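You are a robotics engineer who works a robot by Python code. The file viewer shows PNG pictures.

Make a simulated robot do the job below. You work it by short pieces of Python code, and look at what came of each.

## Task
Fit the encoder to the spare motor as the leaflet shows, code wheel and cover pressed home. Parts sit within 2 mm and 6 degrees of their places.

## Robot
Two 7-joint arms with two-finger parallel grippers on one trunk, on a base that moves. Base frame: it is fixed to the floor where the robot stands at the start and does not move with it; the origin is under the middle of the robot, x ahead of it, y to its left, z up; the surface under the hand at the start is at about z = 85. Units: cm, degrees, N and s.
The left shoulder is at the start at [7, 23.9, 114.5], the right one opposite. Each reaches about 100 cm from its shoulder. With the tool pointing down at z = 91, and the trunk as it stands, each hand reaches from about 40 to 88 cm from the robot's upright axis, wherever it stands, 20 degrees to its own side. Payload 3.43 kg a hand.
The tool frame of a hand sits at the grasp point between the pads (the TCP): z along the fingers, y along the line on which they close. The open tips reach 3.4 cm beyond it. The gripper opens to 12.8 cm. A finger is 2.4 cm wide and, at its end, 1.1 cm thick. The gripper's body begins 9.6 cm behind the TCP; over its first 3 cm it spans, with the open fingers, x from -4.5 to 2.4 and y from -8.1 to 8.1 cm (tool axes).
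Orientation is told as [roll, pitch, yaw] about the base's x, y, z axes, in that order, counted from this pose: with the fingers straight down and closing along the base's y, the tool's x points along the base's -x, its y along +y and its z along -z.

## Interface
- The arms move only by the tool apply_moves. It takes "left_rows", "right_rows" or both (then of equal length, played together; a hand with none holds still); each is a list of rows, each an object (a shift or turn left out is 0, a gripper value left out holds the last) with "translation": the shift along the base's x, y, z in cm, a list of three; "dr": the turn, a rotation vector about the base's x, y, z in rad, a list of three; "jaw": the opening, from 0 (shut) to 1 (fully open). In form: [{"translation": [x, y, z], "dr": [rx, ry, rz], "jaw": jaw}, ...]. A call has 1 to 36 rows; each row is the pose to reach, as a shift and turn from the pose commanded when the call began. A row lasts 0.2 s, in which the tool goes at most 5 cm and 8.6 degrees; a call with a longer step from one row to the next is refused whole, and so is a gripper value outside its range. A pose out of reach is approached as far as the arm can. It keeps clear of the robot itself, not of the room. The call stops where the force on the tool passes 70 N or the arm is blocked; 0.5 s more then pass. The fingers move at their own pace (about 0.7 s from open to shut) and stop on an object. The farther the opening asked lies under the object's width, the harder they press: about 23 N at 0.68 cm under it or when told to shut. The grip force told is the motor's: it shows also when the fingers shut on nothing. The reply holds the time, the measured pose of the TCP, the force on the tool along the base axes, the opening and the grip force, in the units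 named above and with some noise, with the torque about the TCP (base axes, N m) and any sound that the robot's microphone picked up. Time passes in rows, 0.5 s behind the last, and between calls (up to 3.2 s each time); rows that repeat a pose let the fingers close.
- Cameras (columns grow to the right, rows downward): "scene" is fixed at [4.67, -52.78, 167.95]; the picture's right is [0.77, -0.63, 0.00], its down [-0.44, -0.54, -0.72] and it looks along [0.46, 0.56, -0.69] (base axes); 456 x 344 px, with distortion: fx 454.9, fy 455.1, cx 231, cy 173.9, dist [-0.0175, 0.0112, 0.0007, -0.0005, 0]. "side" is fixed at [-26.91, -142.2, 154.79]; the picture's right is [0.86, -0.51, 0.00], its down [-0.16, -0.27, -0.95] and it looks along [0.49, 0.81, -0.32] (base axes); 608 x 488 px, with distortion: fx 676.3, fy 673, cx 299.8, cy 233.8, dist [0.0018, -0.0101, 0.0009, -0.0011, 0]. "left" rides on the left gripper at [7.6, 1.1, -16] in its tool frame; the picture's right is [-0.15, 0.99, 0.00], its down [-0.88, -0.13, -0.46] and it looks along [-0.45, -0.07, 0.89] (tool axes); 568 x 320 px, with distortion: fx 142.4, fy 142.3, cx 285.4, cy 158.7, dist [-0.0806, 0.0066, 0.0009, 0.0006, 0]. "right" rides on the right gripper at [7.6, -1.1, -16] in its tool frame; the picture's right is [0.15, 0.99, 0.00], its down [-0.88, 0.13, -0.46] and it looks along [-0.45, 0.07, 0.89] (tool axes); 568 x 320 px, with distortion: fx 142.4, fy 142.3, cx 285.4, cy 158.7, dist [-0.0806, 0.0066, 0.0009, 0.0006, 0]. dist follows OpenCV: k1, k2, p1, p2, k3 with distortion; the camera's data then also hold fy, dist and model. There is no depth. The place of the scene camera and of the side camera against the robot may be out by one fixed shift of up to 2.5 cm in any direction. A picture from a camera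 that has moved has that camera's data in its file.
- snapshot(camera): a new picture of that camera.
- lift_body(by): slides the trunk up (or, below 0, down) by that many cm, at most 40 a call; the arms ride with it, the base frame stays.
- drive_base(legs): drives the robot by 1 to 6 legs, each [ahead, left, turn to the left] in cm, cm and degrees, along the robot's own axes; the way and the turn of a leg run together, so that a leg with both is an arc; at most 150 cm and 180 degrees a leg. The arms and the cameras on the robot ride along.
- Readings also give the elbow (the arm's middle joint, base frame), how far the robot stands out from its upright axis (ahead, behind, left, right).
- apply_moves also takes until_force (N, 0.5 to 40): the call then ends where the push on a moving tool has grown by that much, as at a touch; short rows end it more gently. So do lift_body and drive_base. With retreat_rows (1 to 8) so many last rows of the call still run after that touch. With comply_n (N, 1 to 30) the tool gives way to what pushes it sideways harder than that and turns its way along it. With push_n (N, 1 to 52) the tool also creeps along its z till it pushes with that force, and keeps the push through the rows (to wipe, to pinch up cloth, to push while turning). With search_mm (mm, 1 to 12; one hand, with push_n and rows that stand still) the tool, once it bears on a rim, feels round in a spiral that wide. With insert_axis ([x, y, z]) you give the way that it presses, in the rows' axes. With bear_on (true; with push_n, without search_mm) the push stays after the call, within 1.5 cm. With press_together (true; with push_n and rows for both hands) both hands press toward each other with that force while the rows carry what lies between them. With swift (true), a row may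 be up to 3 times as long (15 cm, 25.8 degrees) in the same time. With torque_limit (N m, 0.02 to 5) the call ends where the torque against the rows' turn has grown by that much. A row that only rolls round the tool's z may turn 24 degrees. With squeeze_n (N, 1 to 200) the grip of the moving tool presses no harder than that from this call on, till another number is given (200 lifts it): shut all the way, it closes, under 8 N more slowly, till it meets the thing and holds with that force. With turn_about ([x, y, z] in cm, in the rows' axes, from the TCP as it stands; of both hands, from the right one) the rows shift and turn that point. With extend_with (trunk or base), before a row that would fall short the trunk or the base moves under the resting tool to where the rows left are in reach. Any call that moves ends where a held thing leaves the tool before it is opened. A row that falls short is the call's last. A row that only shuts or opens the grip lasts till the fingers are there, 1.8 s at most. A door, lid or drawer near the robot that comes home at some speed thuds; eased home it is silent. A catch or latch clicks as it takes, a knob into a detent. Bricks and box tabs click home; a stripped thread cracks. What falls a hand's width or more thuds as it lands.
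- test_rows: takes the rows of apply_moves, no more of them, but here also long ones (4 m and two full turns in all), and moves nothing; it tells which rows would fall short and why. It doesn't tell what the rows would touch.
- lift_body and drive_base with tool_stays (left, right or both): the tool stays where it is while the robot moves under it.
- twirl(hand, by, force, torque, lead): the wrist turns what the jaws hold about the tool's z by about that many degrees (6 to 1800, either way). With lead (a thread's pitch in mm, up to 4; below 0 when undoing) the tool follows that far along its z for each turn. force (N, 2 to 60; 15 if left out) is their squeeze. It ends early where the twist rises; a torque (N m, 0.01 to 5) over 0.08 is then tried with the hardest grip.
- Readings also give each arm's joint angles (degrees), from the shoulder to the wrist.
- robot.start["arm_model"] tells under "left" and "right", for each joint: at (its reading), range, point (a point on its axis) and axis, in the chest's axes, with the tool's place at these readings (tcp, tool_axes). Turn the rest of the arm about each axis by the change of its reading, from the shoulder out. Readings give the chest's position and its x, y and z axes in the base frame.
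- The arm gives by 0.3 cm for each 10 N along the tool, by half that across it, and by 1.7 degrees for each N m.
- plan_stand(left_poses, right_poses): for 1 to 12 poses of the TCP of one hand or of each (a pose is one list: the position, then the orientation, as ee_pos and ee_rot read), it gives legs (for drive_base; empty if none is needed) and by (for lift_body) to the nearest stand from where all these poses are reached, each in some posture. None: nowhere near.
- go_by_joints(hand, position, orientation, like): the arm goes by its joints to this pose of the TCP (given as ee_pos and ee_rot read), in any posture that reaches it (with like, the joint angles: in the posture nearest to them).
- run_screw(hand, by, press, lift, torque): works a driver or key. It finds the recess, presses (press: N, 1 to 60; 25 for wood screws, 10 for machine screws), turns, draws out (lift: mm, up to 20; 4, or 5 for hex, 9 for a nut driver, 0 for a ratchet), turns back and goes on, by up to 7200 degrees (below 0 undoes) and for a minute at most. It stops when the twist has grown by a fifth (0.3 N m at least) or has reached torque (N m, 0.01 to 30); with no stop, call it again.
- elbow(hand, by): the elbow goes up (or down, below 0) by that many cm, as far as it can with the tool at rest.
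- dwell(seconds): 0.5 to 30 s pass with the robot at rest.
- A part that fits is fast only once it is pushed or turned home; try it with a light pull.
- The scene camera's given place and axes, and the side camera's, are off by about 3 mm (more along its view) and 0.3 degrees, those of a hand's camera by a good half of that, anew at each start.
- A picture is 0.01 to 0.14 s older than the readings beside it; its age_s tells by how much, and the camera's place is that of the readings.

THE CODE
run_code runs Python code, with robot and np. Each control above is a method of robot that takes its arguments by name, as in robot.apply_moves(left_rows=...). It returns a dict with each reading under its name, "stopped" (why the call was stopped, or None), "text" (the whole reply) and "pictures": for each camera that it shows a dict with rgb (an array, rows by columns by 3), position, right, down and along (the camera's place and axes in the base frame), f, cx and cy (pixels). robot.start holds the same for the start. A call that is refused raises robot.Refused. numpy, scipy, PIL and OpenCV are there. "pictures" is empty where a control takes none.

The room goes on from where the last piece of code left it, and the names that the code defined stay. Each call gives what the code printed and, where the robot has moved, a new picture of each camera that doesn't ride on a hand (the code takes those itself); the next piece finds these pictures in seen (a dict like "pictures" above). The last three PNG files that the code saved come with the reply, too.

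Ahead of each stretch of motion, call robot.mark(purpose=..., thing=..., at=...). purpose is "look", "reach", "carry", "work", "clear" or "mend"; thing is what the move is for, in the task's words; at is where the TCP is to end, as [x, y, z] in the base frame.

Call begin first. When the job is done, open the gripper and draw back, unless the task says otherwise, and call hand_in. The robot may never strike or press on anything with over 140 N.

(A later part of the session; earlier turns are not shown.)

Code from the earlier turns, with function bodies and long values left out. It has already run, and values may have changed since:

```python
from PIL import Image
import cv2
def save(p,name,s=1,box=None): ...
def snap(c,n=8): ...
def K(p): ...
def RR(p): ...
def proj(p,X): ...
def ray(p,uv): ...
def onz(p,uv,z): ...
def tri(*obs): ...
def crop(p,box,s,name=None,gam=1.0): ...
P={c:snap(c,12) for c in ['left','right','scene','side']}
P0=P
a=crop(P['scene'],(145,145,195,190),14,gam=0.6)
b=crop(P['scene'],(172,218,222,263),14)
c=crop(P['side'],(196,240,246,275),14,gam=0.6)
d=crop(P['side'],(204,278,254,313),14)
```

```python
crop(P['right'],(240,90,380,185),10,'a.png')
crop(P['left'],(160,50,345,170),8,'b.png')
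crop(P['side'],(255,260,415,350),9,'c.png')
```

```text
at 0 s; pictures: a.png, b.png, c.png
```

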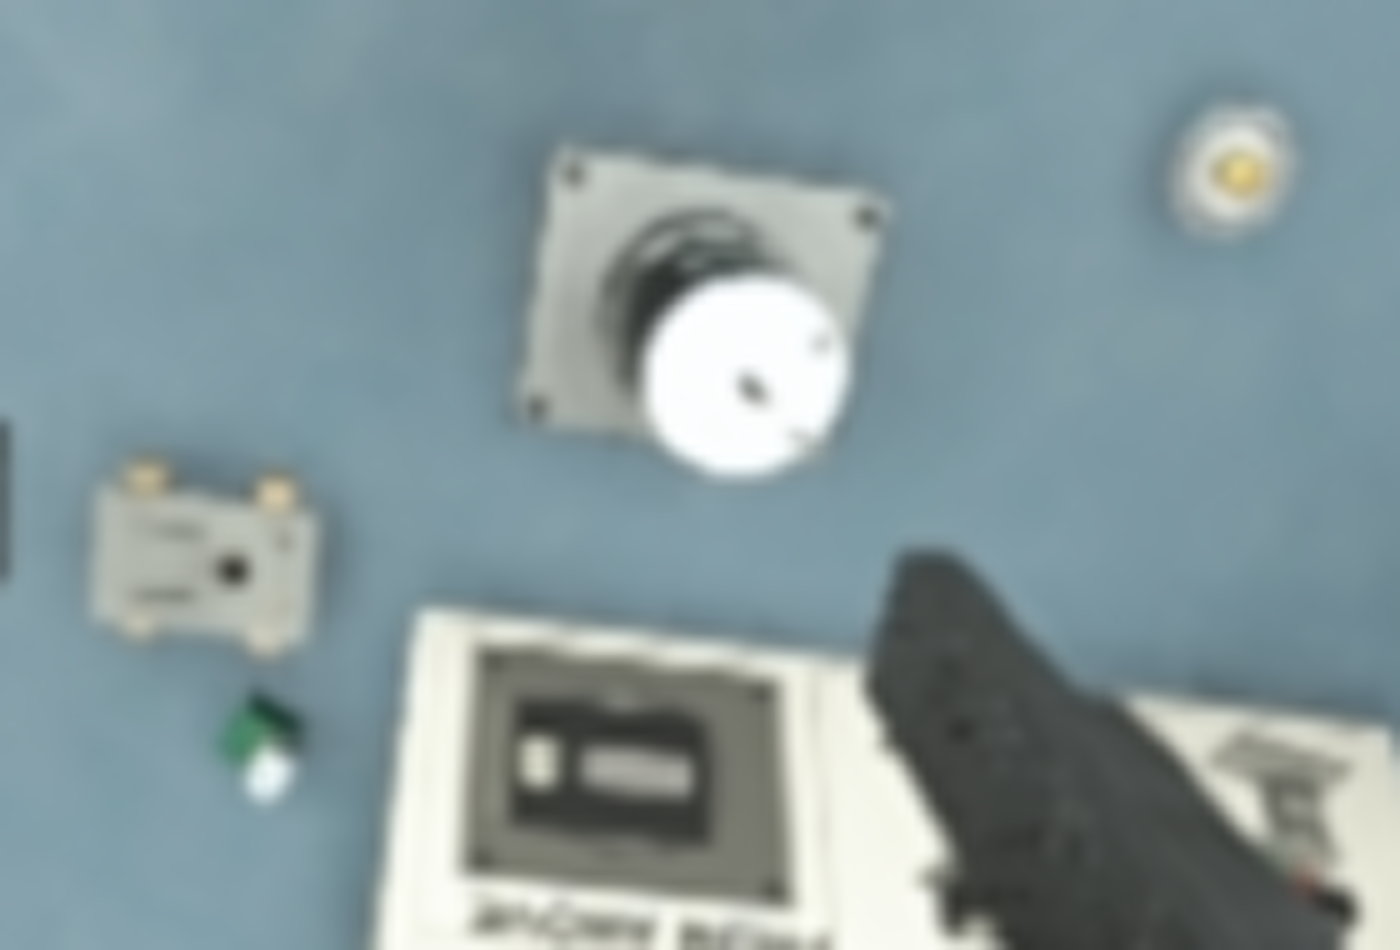

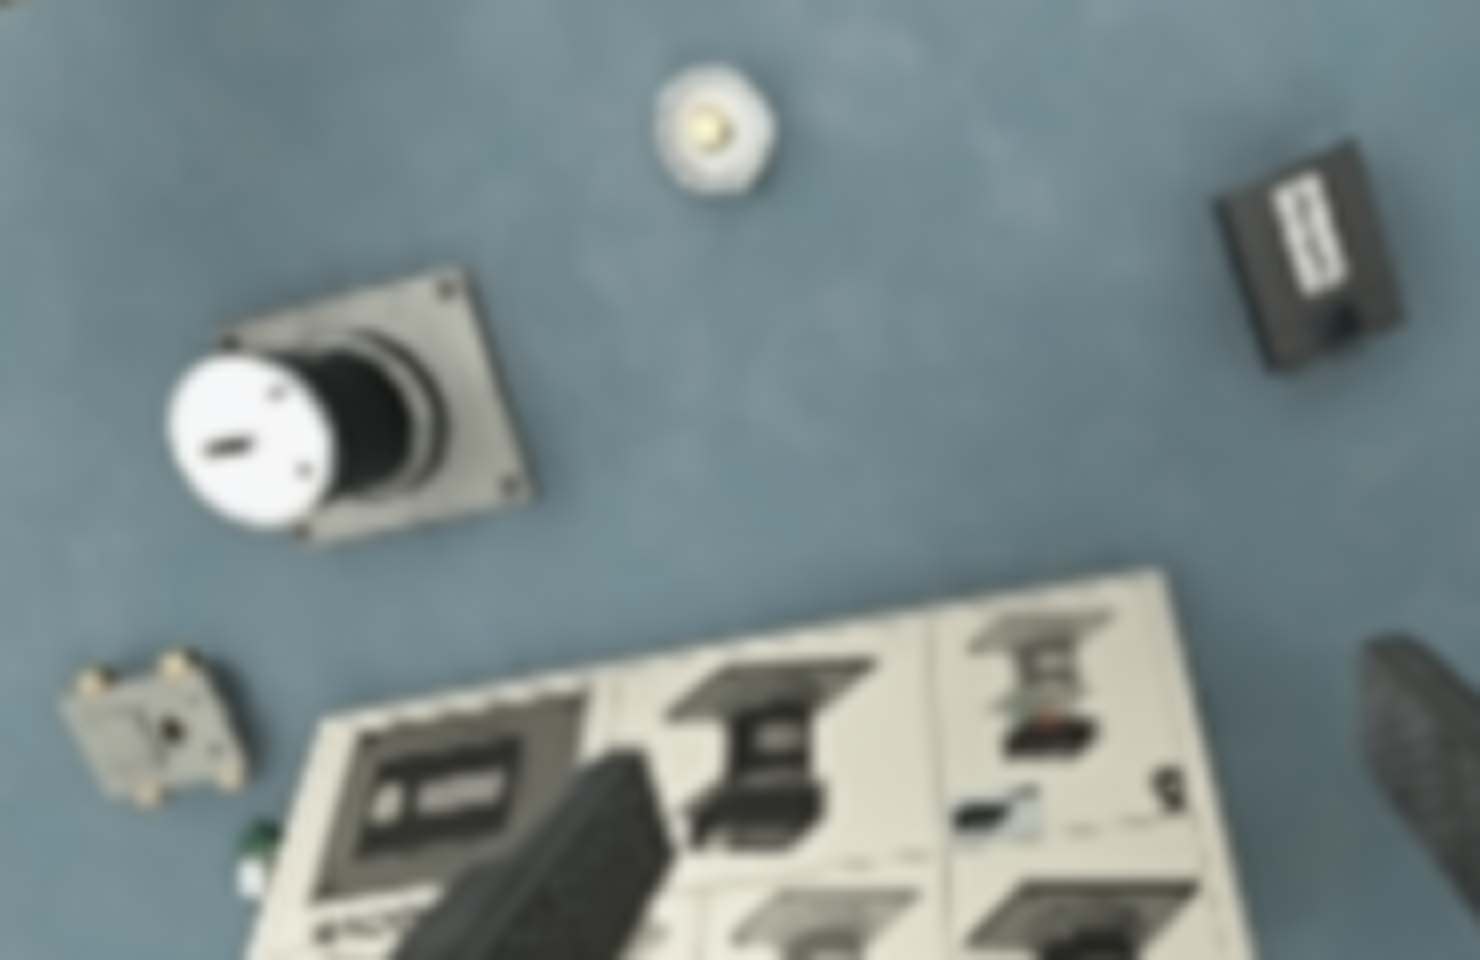

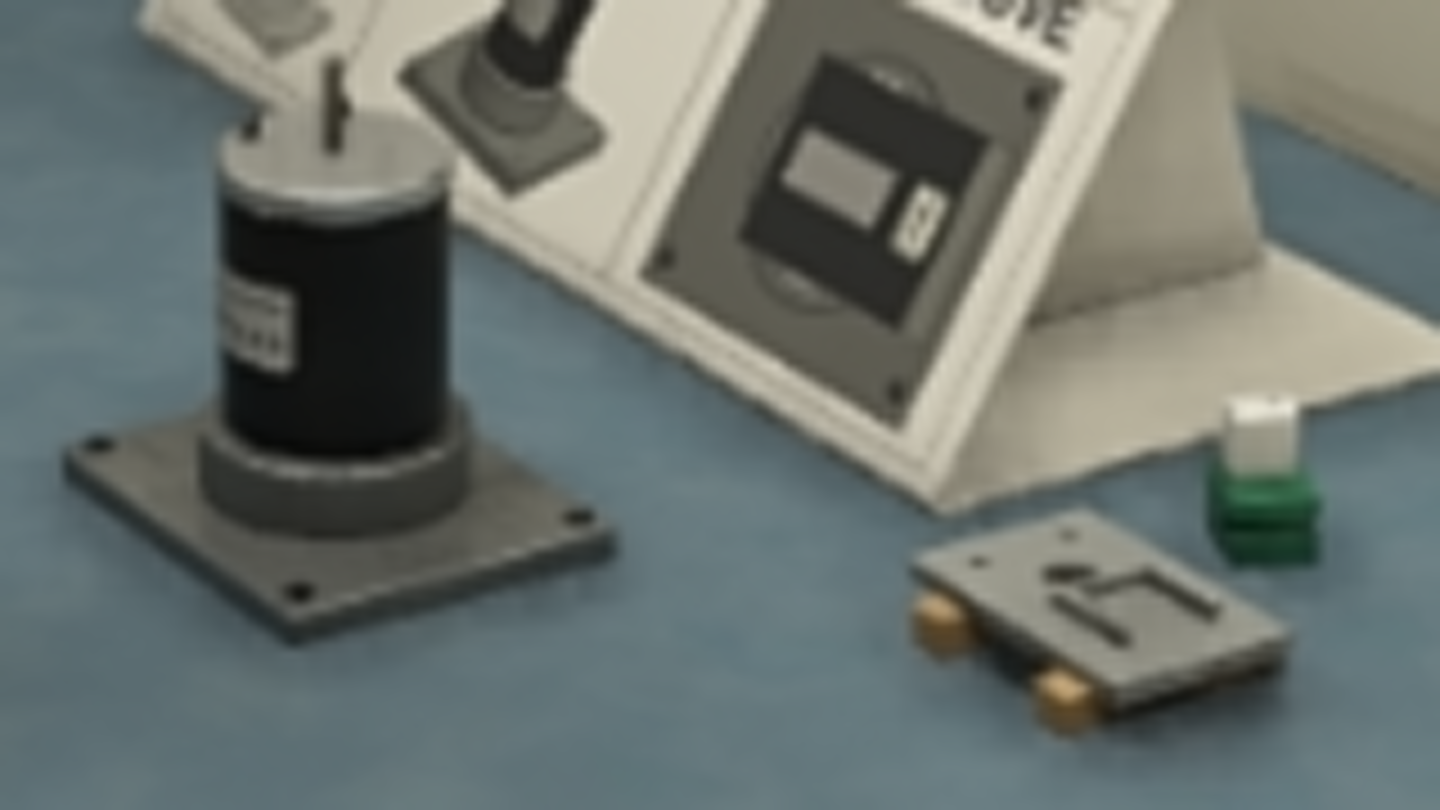

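```python
from scipy.optimize import least_squares
from scipy.spatial.transform import Rotation as Rot
np.set_printoptions(precision=2,suppress=True,linewidth=160)
def cu(o,s): return lambda X,Y:(o[0]+(X+.5)/s-.5,o[1]+(Y+.5)/s-.5)
sm=cu((235,225),14); sp=cu((340,245),15); sd=cu((255,260),9); rr=cu((240,90),10); ll=cu((160,50),8)
OBS={
'A':[('scene',sm(148,598)),('side',sd(96,444)),('right',rr(866,216)),('left',ll(447,289))],
'B':[('scene',sm(630,1065)),('side',sd(299,592)),('right',rr(572,173)),('left',ll(230,341))],
'C':[('scene',sm(1030,740)),('side',sd(579,516)),('right',rr(535,407)),('left',ll(303,531))],
'pin1':[('scene',sm(466,250)),('side',sd(250,127)),('right',rr(820,343)),('left',ll(277,392))],
'pin2':[('scene',sm(607,148)),('side',sd(343,103)),('right',rr(800,437)),('left',ll(304,469))],
'shb':[('scene',sm(632,290)),('side',sd(332,148)),('left',ll(248,443))],
'sht':[('scene',sm(645,178)),('side',sd(333,60)),('left',ll(210,449))],
'hole':[('scene',sp(507,655)),('side',sd(1066,573)),('right',rr(232,570)),('left',ll(171,731))],
'h1':[('scene',sp(328,622)),('side',sd(979,562)),('right',rr(286,540))],
'h2':[('scene',sp(456,508)),('side',sd(1068,536))],
'c_nl':[('scene',sp(200,628)),('side',sd(912,560))],
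'c_fl':[('scene',sp(455,400)),('side',sd(1080,508))],
'c_fr':[('scene',sp(962,803)),('side',sd(1292,632))],
'hub':[('scene',cu((172,218),14)(337,265)),('side',cu((204,278),14)(348,172)),('right',rr(1240,174)),('left',ll(707,128))],
'lfR':[('scene',sp(128,322)),('side',sd(940,514)),('right',rr(418,608)),('left',ll(325,720))],
'lfL':[('scene',cu((215,50),6)(52,690)),('side',sd(138,25)),('right',rr(1392,730)),('left',ll(1162,568))],
'label':[('scene',cu((145,145),14)(300,295)),('side',cu((196,240),14)(305,218)),('left',ll(1310,235))],
'conn':[('scene',sp(755,165)),('side',sd(1263,402)),('right',rr(268,778))],
}
def adj(p,dp,dr):
    q=dict(p); R=Rot.from_rotvec(dr).as_matrix()
    q['position']=p['position']+dp
    for k in ['right','down','along']: q[k]=R@p[k]
    return q
names=list(OBS); cams=['scene','side','left','right']
X0=np.array([tri(*[(P0[c],uv) for c,uv in OBS[n]])[0] for n in names])
def build(x):
    sh=x[:3]; C={}
    for i,c in enumerate(cams):
        C[c]=adj(P0[c],x[3+6*i:6+6*i]+(sh if i<2 else 0),x[6+6*i:9+6*i])
    return C,x[27:].reshape(-1,3)
def res(x):
    C,X=build(x); r=[x[:3]/1.5]
    for i in range(4):
        r+= [x[3+6*i:6+6*i]/(0.3 if i<2 else 0.15), x[6+6*i:9+6*i]/np.radians(0.3 if i<2 else 0.2)]
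    for n,Xn in zip(names,X):
        for c,uv in OBS[n]: r.append((proj(C[c],Xn)-uv)/0.3)
    return np.concatenate(r)
s=least_squares(res,np.r_[np.zeros(27),X0.ravel()],loss='soft_l1')
C0,X=build(s.x); print(s.x[:3]); 
for i,c in enumerate(cams): print(c,s.x[3+6*i:6+6*i],np.degrees(s.x[6+6*i:9+6*i]))
W={}
for n,Xn in zip(names,X): W[n]=Xn; print(n,Xn,[np.round(proj(C0[c],Xn)-uv,1) for c,uv in OBS[n]])
```

```text
[ 0.94  0.19 -0.32]
scene [-0.02  0.04  0.06] [-0.08  0.13 -0.01]
side [ 0.06 -0.04 -0.08] [-0.08 -0.17 -0.03]
left [ 0.05 -0.02  0.08] [-0.   -0.09 -0.05]
right [-0.06  0.02 -0.07] [-0.06  0.19  0.08]
A [ 43.22 -11.24  85.87] [array([-0.,  0.]), array([ 0.1, -0.1]), array([-0.1, -0.1]), array([ 0.1, -0. ])]
B [ 43.38 -21.71  85.91] [array([0. , 0.1]), array([-0. , -0.1]), array([ 0.1, -0.1]), array([0. , 0.2])]
C [ 51.8  -21.58  85.9 ] [array([ 0.2, -0. ]), array([-0.1,  0. ]), array([ 0.1, -0.1]), array([0., 0.])]
pin1 [ 46.1  -14.49  95.46] [array([-0. , -0.2]), array([-0.1,  0.1]), array([-0.1,  0. ]), array([-0.1, -0. ])]
pin2 [ 48.89 -14.45  95.56] [array([ 0.1, -0.4]), array([-0.1,  0.1]), array([-0.2, -0.3]), array([0. , 0.1])]
shb [ 47.51 -16.4   95.28] [array([-0. , -0.1]), array([0.2, 0. ]), array([-0. , -0.2])]
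sht [ 47.53 -16.35  97.71] [array([-0.2,  0. ]), array([ 0.1, -0. ]), array([-0. ,  0.1])]
hole [ 59.67 -32.09  86.73] [array([-0.1,  0. ]), array([0.2, 0. ]), array([0.2, 0.1]), array([-0.2, -0.2])]
h1 [ 58.28 -30.2   86.6 ] [array([-0. ,  0.1]), array([-0., -0.]), array([0. , 0.3])]
h2 [ 61.12 -30.15  86.6 ] [array([ 0., -0.]), array([-0.,  0.])]
c_nl [ 56.97 -29.11  86.51] [array([ 0.1, -0.1]), array([-0.1,  0.1])]
c_fl [ 62.42 -29.03  86.64] [array([-0.2,  0.1]), array([ 0.3, -0.1])]
c_fr [ 62.61 -37.37  86.64] [array([-0.1,  0.1]), array([ 0.1, -0.1])]
hub [39.51  1.39 86.94] [array([0.1, 0.1]), array([0. , 0.1]), array([0.7, 0.1]), array([-0.1, -0.1])]
lfR [ 60.99 -24.78  85.07] [array([0.1, 0.2]), array([-0.2, -0.1]), array([-0. ,  0.2]), array([ 0.1, -0. ])]
lfL [60.15 17.54 85.08] [array([-0.3, -0. ]), array([ 0.1, -0.1]), array([-0.4, -0.4]), array([0. , 0.3])]
label [46.93 24.45 87.55] [array([0.1, 0. ]), array([-0.1, -0. ]), array([ 0., -0.])]
conn [ 67.46 -29.86  88.73] [array([ 0.2, -0.2]), array([-0.2,  0.1]), array([-0.1, -0.1])]
at 0 s; pictures: none, as the robot has not moved
```

```python
def ortho(p,c,half,ppc=80,ex=(0,-1,0),ey=(-1,0,0),gam=1.0,grid=1.0,hy=None):
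    # picture right = ex, picture down = ey (default: seen from above, x ahead is up)
    c=np.array(c,float);ex=np.array(ex,float);ey=np.array(ey,float); hy=hy or half
    n=int(2*half*ppc);m=int(2*hy*ppc)
    a=(np.arange(n)+.5)/ppc-half;b=(np.arange(m)+.5)/ppc-hy
    X=c+a[None,:,None]*ex+b[:,None,None]*ey
    uv=proj(p,X).astype(np.float32)
    im=cv2.remap(p['rgb'].astype(np.float32),uv[...,0],uv[...,1],cv2.INTER_CUBIC)
    im=(255*(np.clip(im,0,255)/255)**gam).astype(np.uint8)
    if grid:
        for i in np.arange(-int(half/grid),int(half/grid)+1):
            for j in np.arange(-int(hy/grid),int(hy/grid)+1):
                cv2.drawMarker(im,(int((i*grid+half)*ppc),int((j*grid+hy)*ppc)),(255,0,0) if i==0 and j==0 else (255,255,0),cv2.MARKER_CROSS,7,1)
    return im
def S(name,*ims,cols=None):
    cols=cols or len(ims)
    h=max(i.shape[0] for i in ims);w=max(i.shape[1] for i in ims)
    rows=(len(ims)+cols-1)//cols
    out=np.zeros((h*rows,w*cols,3),np.uint8)
    for k,i in enumerate(ims): out[(k//cols)*h:(k//cols)*h+i.shape[0],(k%cols)*w:(k%cols)*w+i.shape[1]]=i
    Image.fromarray(out).save(name)
S('a.png',ortho(C0['scene'],[59.7,-33,86.6],5.5,60),ortho(C0['side'],[59.7,-33,86.6],5.5,60),ortho(C0['scene'],[47,24.5,87.55],5.5,60,gam=.6),ortho(C0['scene'],[47.5,-16.4,95.2],5.5,60),cols=2)
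S('b.png',ortho(C0['scene'],[67.5,-30,88.73],3,100),ortho(C0['scene'],[67.5,-30,86.7],3,100),ortho(C0['right'],[67.5,-30,88.73],3,100),ortho(C0['scene'],[39.5,1.4,86],3,100),cols=2)
# leaflet plane
tl,_=tri((C0['scene'],cu((215,50),6)(330,52)),(C0['scene'],cu((215,50),6)(330,52.01))) if False else (None,None)
ex=(W['lfR']-W['lfL']);Lw=np.linalg.norm(ex);ex/=Lw
def onplane(p,uv,X,n):
    d=ray(p,uv); return p['position']+d*np.dot(X-p['position'],n)/np.dot(d,n)
TL=onplane(C0['scene'],cu((215,50),6)(330,52),W['lfL'],ex); TR=onplane(C0['side'],cu((260,175),7)(1075,185),W['lfR'],ex)
print(TL,TR,Lw)
ey=W['lfL']-TL;Lh=np.linalg.norm(ey);ey/=Lh
LC=(TL+W['lfR'])/2; LEX,LEY=ex,ey
S('c.png',ortho(C0['side'],LC,Lw/2,30,ex,ey,grid=0,hy=Lh/2))
```

```text
[ 75.3   17.83 111.14] [ 75.88 -24.5  111.36] 42.3322252156833
at 0 s; pictures: a.png, b.png, c.png
```

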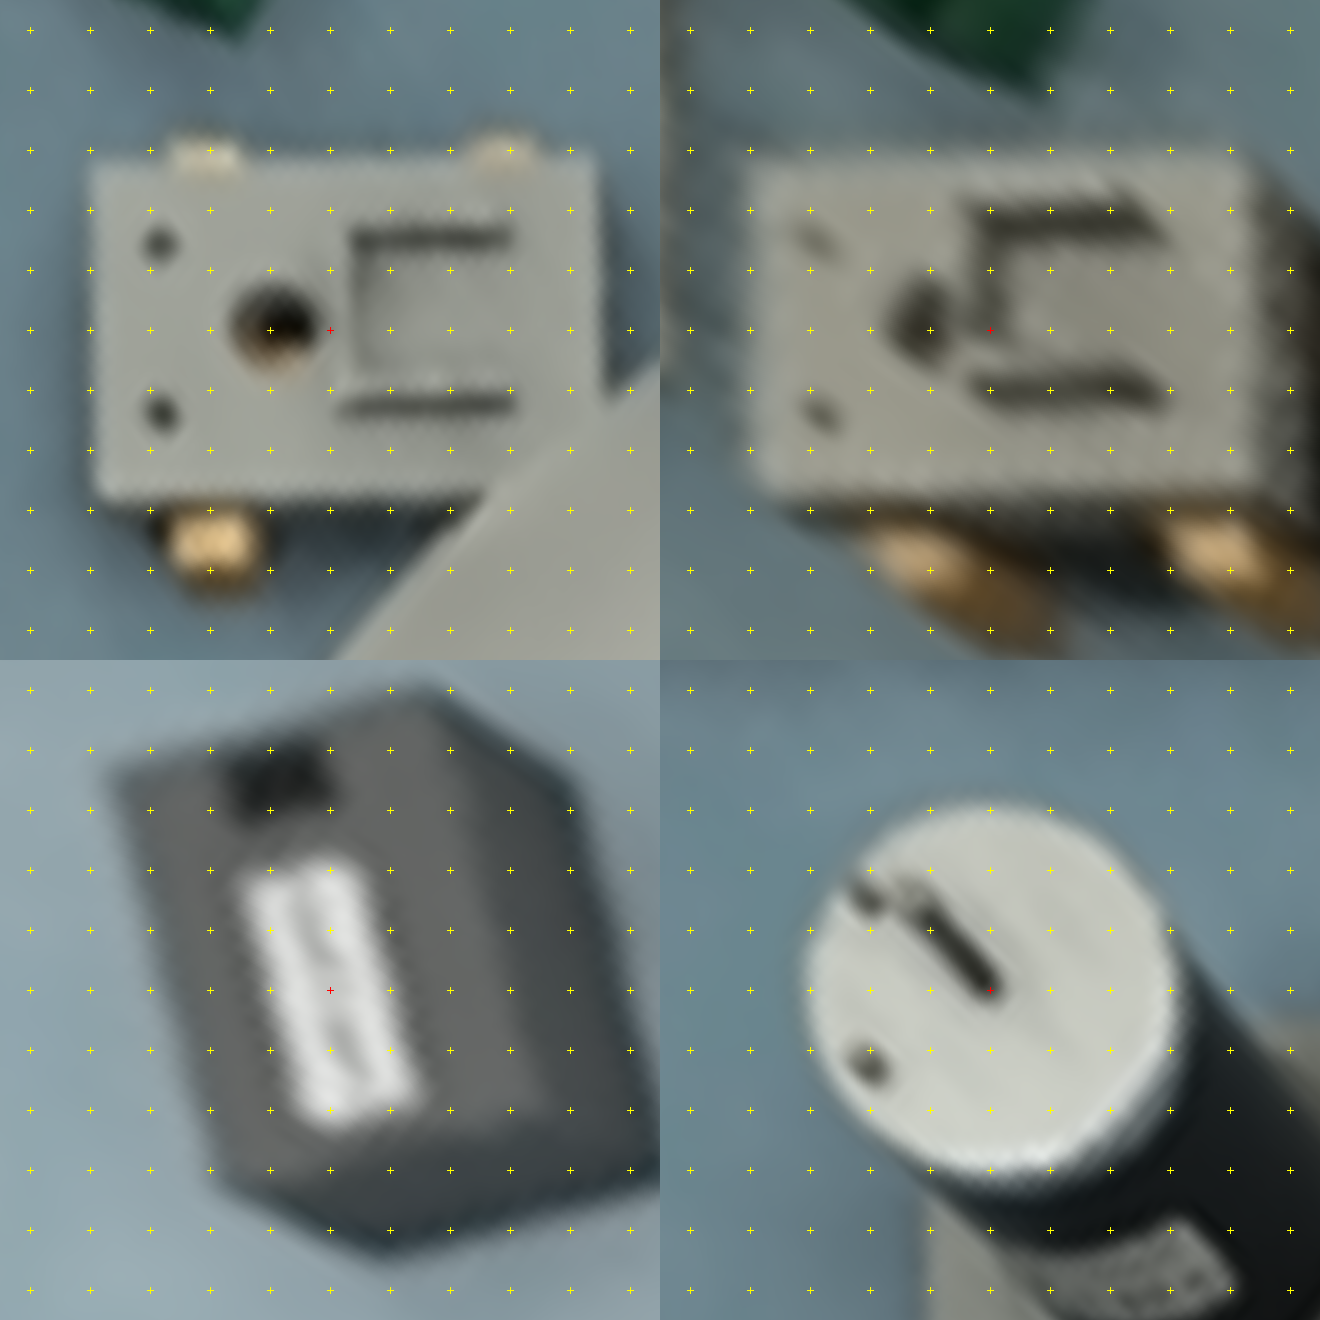

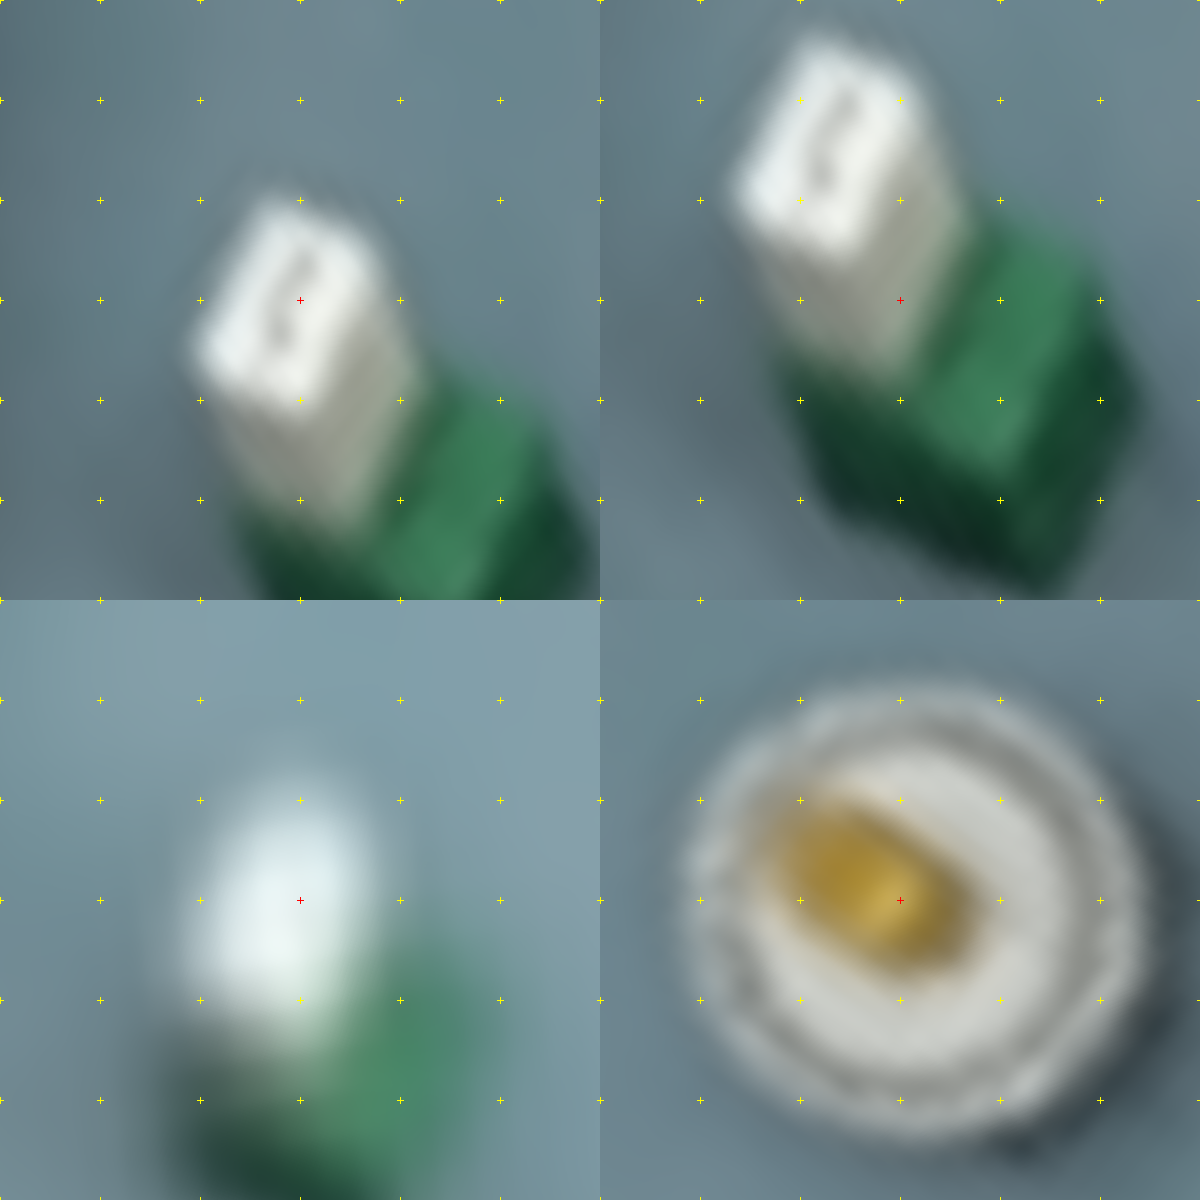

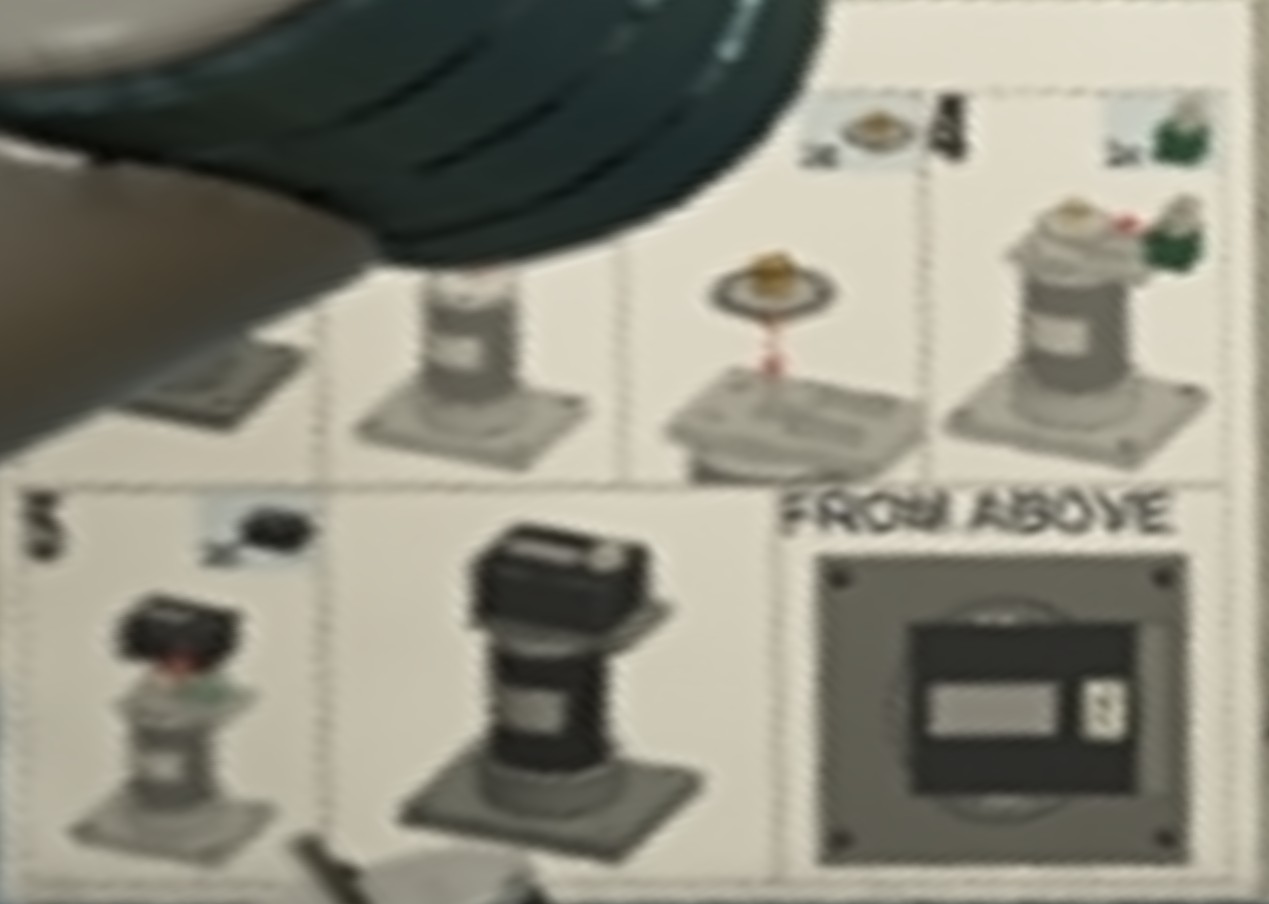

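```python
S('a.png',ortho(C0['side'],[59.8,-37.42,86],3.5,90,(1,0,0),(0,0,-1),hy=2,grid=.5),ortho(C0['side'],[57.0,-33.3,86],3.5,90,(0,-1,0),(0,0,-1),hy=2,grid=.5),
  ortho(C0['side'],[47.52,-16.38,96],3.5,90,(.86,-.51,0),(0,0,-1),hy=2,grid=.5),ortho(C0['side'],[39.45,1.25,86],3.5,90,(.91,-.42,0),(0,0,-1),hy=2,grid=.5),
  ortho(C0['side'],[66.75,-31.55,87],3.5,90,(.91,-.42,0),(0,0,-1),hy=2,grid=.5,gam=.6),ortho(C0['scene'],[66.75,-31.55,87],3.5,90,(.91,-.42,0),(0,0,-1),hy=2,grid=.5,gam=.6),cols=2)
def rd(n=10):
    rs=[robot.snapshot(camera='scene') for i in range(n)]
    return rs
r=robot.snapshot(camera='right'); print(r.keys()); print(r['text'])
R0=np.diag([-1.,1,-1])
def Rtool(rpy): return Rot.from_euler('xyz',rpy,degrees=True).as_matrix()@R0
def tr(hand,dp,yaw):
    try:
        r=robot.test_rows(**{hand+'_rows':[{'translation':list(map(float,d)),'dr':[0,0,float(np.radians(y))]} for d,y in zip(dp,yaw)]})
        print(r['text'])
    except Exception as e: print('ERR',e)
pr=np.array(robot.start['right_ee_pos']);pl=np.array(robot.start['left_ee_pos'])
tr('right',[np.array(x)-pr for x in [[59.7,-33.4,95],[59.7,-33.4,89.6],[59.7,-33.4,103],[47.5,-17.7,103],[47.5,-17.7,98.6],[47.5,-17.7,106],[67.5,-30,100],[67.5,-30,90.4],[67.5,-30,103],[47.5,-22,103],[47.5,-19.7,101]]],[-89,-89,-89,-89,-89,-89,65,65,65,-89,-89])
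tr('left',[np.array(x)-pl for x in [[39.5,1.3,95],[39.5,1.3,89.6],[39.5,1.3,104],[47.5,-16.4,104],[47.5,-16.4,100],[47.5,-16.4,106],[47,24.5,96],[47,24.5,89.5],[47,24.5,104],[47.5,-17,104],[47.5,-17,100]]],[0,0,0,0,0,0,16,16,16,-89,-89])
```

```text
dict_keys(['stopped', 'text', 'taken', 'pictures'])
taken
right hand would fall short: row 7, 8, 9, 10 (row 7: joint 7 at its end (1 is at the shoulder); short by 3.7 cm and 23.0 degrees; another posture of the arm reaches the last pose; with extend_with the robot looks for a place from which the rows are in reach)
left hand would fall short: row 4, 5, 6, 10, 11 (row 4: the arm would meet the other arm; short by 3.7 cm and 0.0 degrees; the last pose is in reach with the trunk moved by 10.0 cm; with extend_with the robot looks for a place from which the rows are in reach)
at 0 s; pictures: scene, side, a.png
```

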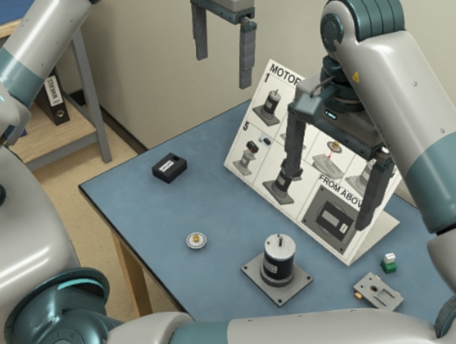

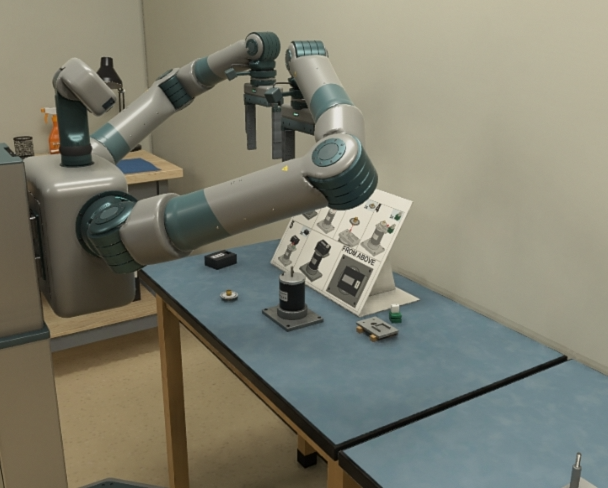

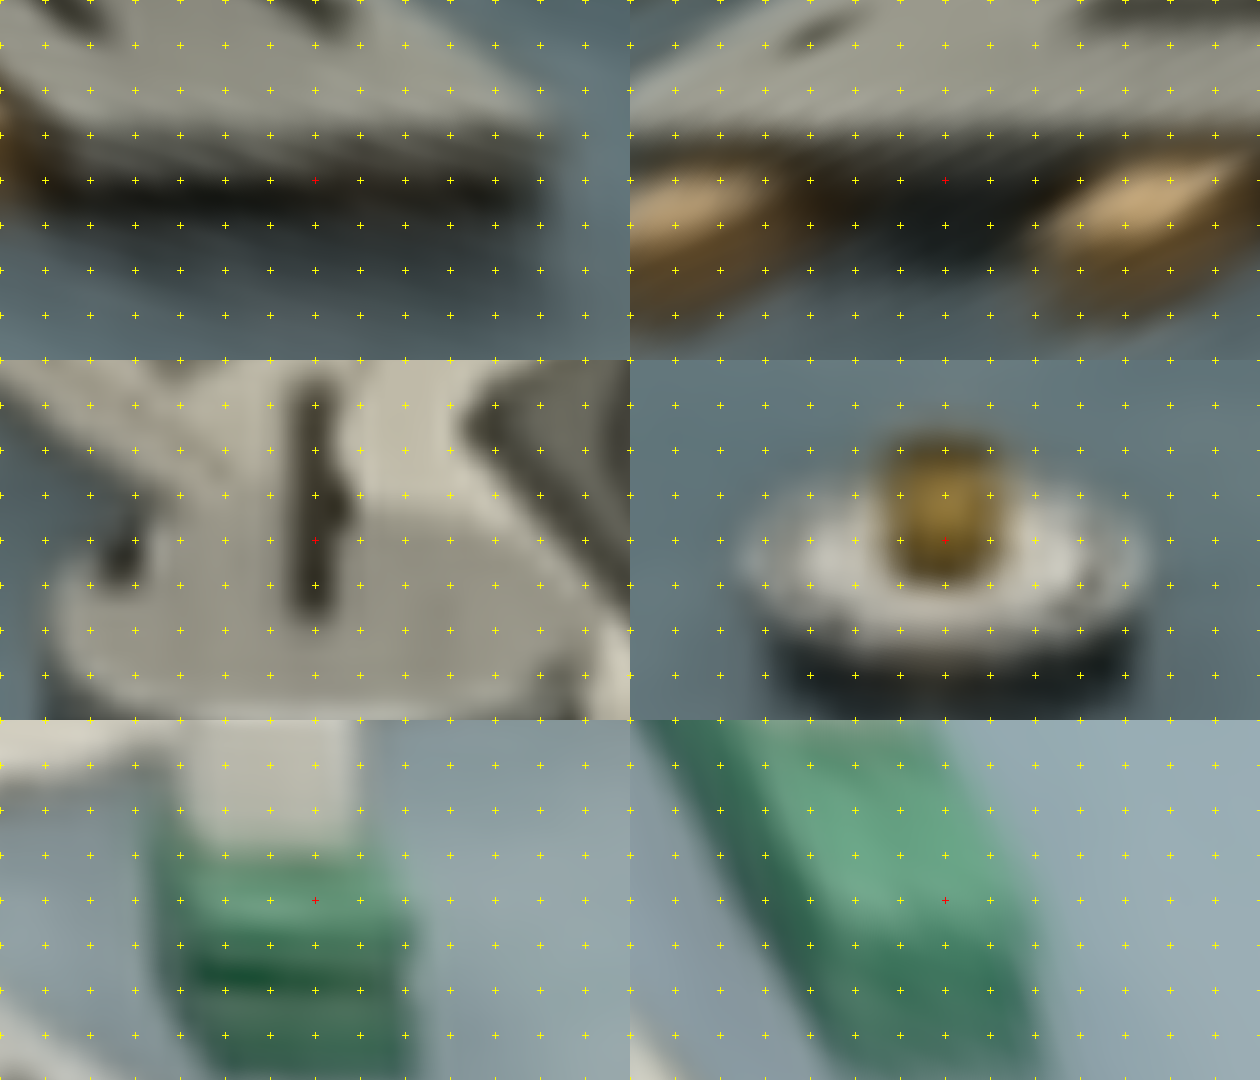

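```python
from scipy.interpolate import PchipInterpolator
ps=[robot.snapshot(camera='right')['pictures']['right'] for i in range(6)]
print(np.array([p['position'] for p in ps]), np.round(np.array([p['along'] for p in ps])*100,2))
cmd={h:dict(p=np.array(robot.start[h+'_ee_pos'],float),yaw=0.0,tilt=np.zeros(2),jaw=1.0) for h in ['left','right']}
LOG=[]
def path(h,wps,vmax=4.0,wmax=7.8,n=None,minrows=3):
    # wps: list of (pos,yaw,jaw); smooth path from the commanded pose
    c=cmd[h]; Q=[np.r_[c['p'],c['yaw'],c['jaw']]]
    for p,y,j in wps: Q.append(np.r_[np.array(p,float),y,j])
    Q=np.array(Q); d=np.diff(Q,axis=0)
    cost=np.maximum(np.maximum(np.linalg.norm(d[:,:3],axis=1)/vmax,np.abs(d[:,3])/wmax),1e-3)
    t=np.r_[0,np.cumsum(cost)]; f=PchipInterpolator(t,Q)
    tt=np.linspace(0,t[-1],2000);q=f(tt);dq=np.diff(q,axis=0)
    cs=np.r_[0,np.cumsum(np.maximum(np.maximum(np.linalg.norm(dq[:,:3],axis=1)/vmax,np.abs(dq[:,3])/wmax),1e-9))]
    N=n or max(minrows,int(np.ceil(cs[-1]))+3)
    k=np.arange(N)+.5; w=np.minimum(1,np.minimum(k/2.5,(N-k)/3.0)); u=np.cumsum(w)/w.sum()
    return f(np.interp(u*cs[-1],cs,tt))
def rows_of(h,q,dt=None):
    c=cmd[h]; out=[]
    for i,x in enumerate(q):
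        dr=np.array([0,0,np.radians(x[3]-c['yaw'])])
        out.append({'translation':[float(v) for v in x[:3]-c['p']],'dr':[float(v) for v in dr],'jaw':float(np.clip(x[4],0,1))})
    return out
def show(r,hs=('left','right')):
    print('stopped:',r['stopped'],'clock',r.get('clock'))
    for h in hs:
        print(h,'pos',r[h+'_ee_pos'],'rot',r[h+'_ee_rot'],'cmd',cmd[h]['p'],round(cmd[h]['yaw'],1),'F',r[h+'_ft_force'],'T',r[h+'_ft_torque'],'gap',r[h+'_finger_gap'],'grip',r[h+'_grip_force'],'j',r[h+'_joint angles'])
    known=('left_','right_','clock','trunk','robot x','stands','chest')
    for l in r['text'].split('\n'):
        if not l.startswith(known): print('  >',l)
def play(qs,test=False,**kw):
    args={h+'_rows':rows_of(h,q) for h,q in qs.items()}
    if test: print(robot.test_rows(**args)['text']); return
    r=robot.apply_moves(**args,**kw); LOG.append(r)
    for h,q in qs.items():
        cmd[h].update(p=q[-1][:3].copy(),yaw=q[-1][3],jaw=q[-1][4])
        if r['stopped'] or 'push_n' in kw or 'comply_n' in kw: cmd[h]['p']=np.array(r[h+'_ee_pos'],float)
    show(r,list(qs)); return r
J=lambda cm:cm/12.8
q=path('right',[([57.5,-32.3,104],-72,J(8.2)),([59.7,-33.3,92.6],-89,J(7.6))])
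print(q); play({'right':q},test=True)
robot.mark(purpose='reach',thing='encoder base plate',at=[59.7,-33.3,89.5])
r=play({'right':q})
```

```text
[[ 38.11 -26.58 137.69]
 [ 38.11 -26.58 137.69]
 [ 38.11 -26.58 137.69]
 [ 38.11 -26.58 137.69]
 [ 38.11 -26.58 137.69]
 [ 38.11 -26.58 137.69]] [[ 45.02   6.71 -89.04]
 [ 45.02   6.71 -89.04]
 [ 45.02   6.71 -89.04]
 [ 45.02   6.71 -89.04]
 [ 45.02   6.71 -89.04]
 [ 45.02   6.71 -89.04]]
[[ 45.9  -25.57 121.48  -1.43   0.99]
 [ 46.67 -26.05 121.22  -5.71   0.97]
 [ 47.94 -26.84 120.55 -12.84   0.92]
 [ 49.2  -27.61 119.58 -19.98   0.88]
 [ 50.43 -28.35 118.31 -27.11   0.84]
 [ 51.64 -29.07 116.74 -34.24   0.81]
 [ 52.82 -29.77 114.89 -41.38   0.77]
 [ 53.98 -30.43 112.75 -48.51   0.73]
 [ 55.09 -31.05 110.35 -55.65   0.7 ]
 [ 56.17 -31.63 107.71 -62.78   0.67]
 [ 57.21 -32.16 104.86 -69.91   0.65]
 [ 58.16 -32.62 101.59 -76.79   0.63]
 [ 58.86 -32.94  98.01 -82.16   0.61]
 [ 59.35 -33.16  95.01 -86.04   0.6 ]
 [ 59.61 -33.27  93.2  -88.26   0.6 ]
 [ 59.7  -33.3   92.6  -89.     0.59]]
every row is in reach
stopped: None clock 4.5
right pos [59.48, -33.27, 92.99] rot [0.0, -0.4, -88.9] cmd [ 59.7 -33.3  92.6] -89.0 F [-0.2, -0.7, -0.4] T [0.02, 0.0, 0.0] gap 7.71 grip 0.0 j [106.3, 52.5, -109.9, 103.9, -82.4, 81.2, -42.0]
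  > right joints allow a turn about the tool's z of: [220.0, -130.0]
at 4 s; pictures: scene, side
```

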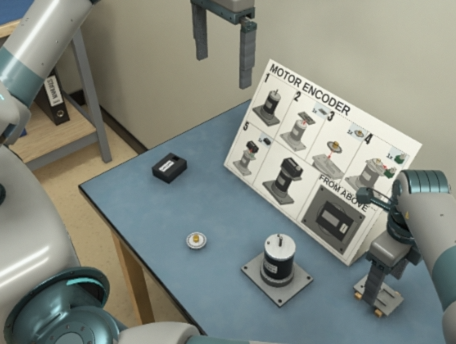

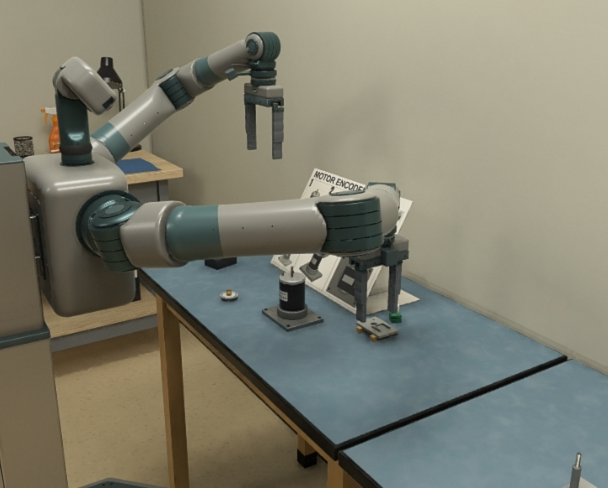

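```python
def fixed(c,n=10):
    p=snap(c,n); q=dict(C0[c]); q['rgb']=p['rgb']; return q
MT={}
for h in ['left','right']:
    sg=1 if h=='left' else -1
    MT[h]=np.array([7.6,1.1*sg,-16.])
    Rt=Rtool(robot.start[h+'_ee_rot']); print(h,Rt.T@(P0[h]['position']-robot.start[h+'_ee_pos']),np.round(RR(P0[h])@Rt,4).tolist())
RM={h:RR(P0[h])@Rtool(robot.start[h+'_ee_rot']) for h in MT}  # camera axes in the tool frame (rows)
def tool(h,p):
    Rt=RR(p).T@RM[h]; return p['position']-Rt@MT[h],Rt
def tp(h,p):
    t,Rt=tool(h,p); return t,Rot.from_matrix(Rt@R0.T).as_euler('xyz',degrees=True)
H1=snap('right',10); print(H1['position'],tp('right',H1))
sc=fixed('scene');si=fixed('side')
S('a.png',ortho(sc,LC,Lw/2,34,LEX,LEY,grid=0,hy=Lh/2))
save(H1,'b.png',2.5)
crop(H1,(230,90,370,180),10,'c.png')
```

```text
left [  7.53   1.1  -16.02] [[-0.1473, 0.9891, 0.0023], [-0.8792, -0.1298, -0.4583], [-0.453, -0.0695, 0.8888]]
right [  7.56  -1.18 -16.14] [[0.1467, 0.9892, -0.001], [-0.8801, 0.13, -0.4567], [-0.4516, 0.0679, 0.8896]]
[ 58.33 -25.52 108.84] (array([ 59.54, -33.16,  92.87]), array([ -0.13,  -0.22, -88.9 ]))
at 4 s; pictures: a.png, b.png, c.png
```

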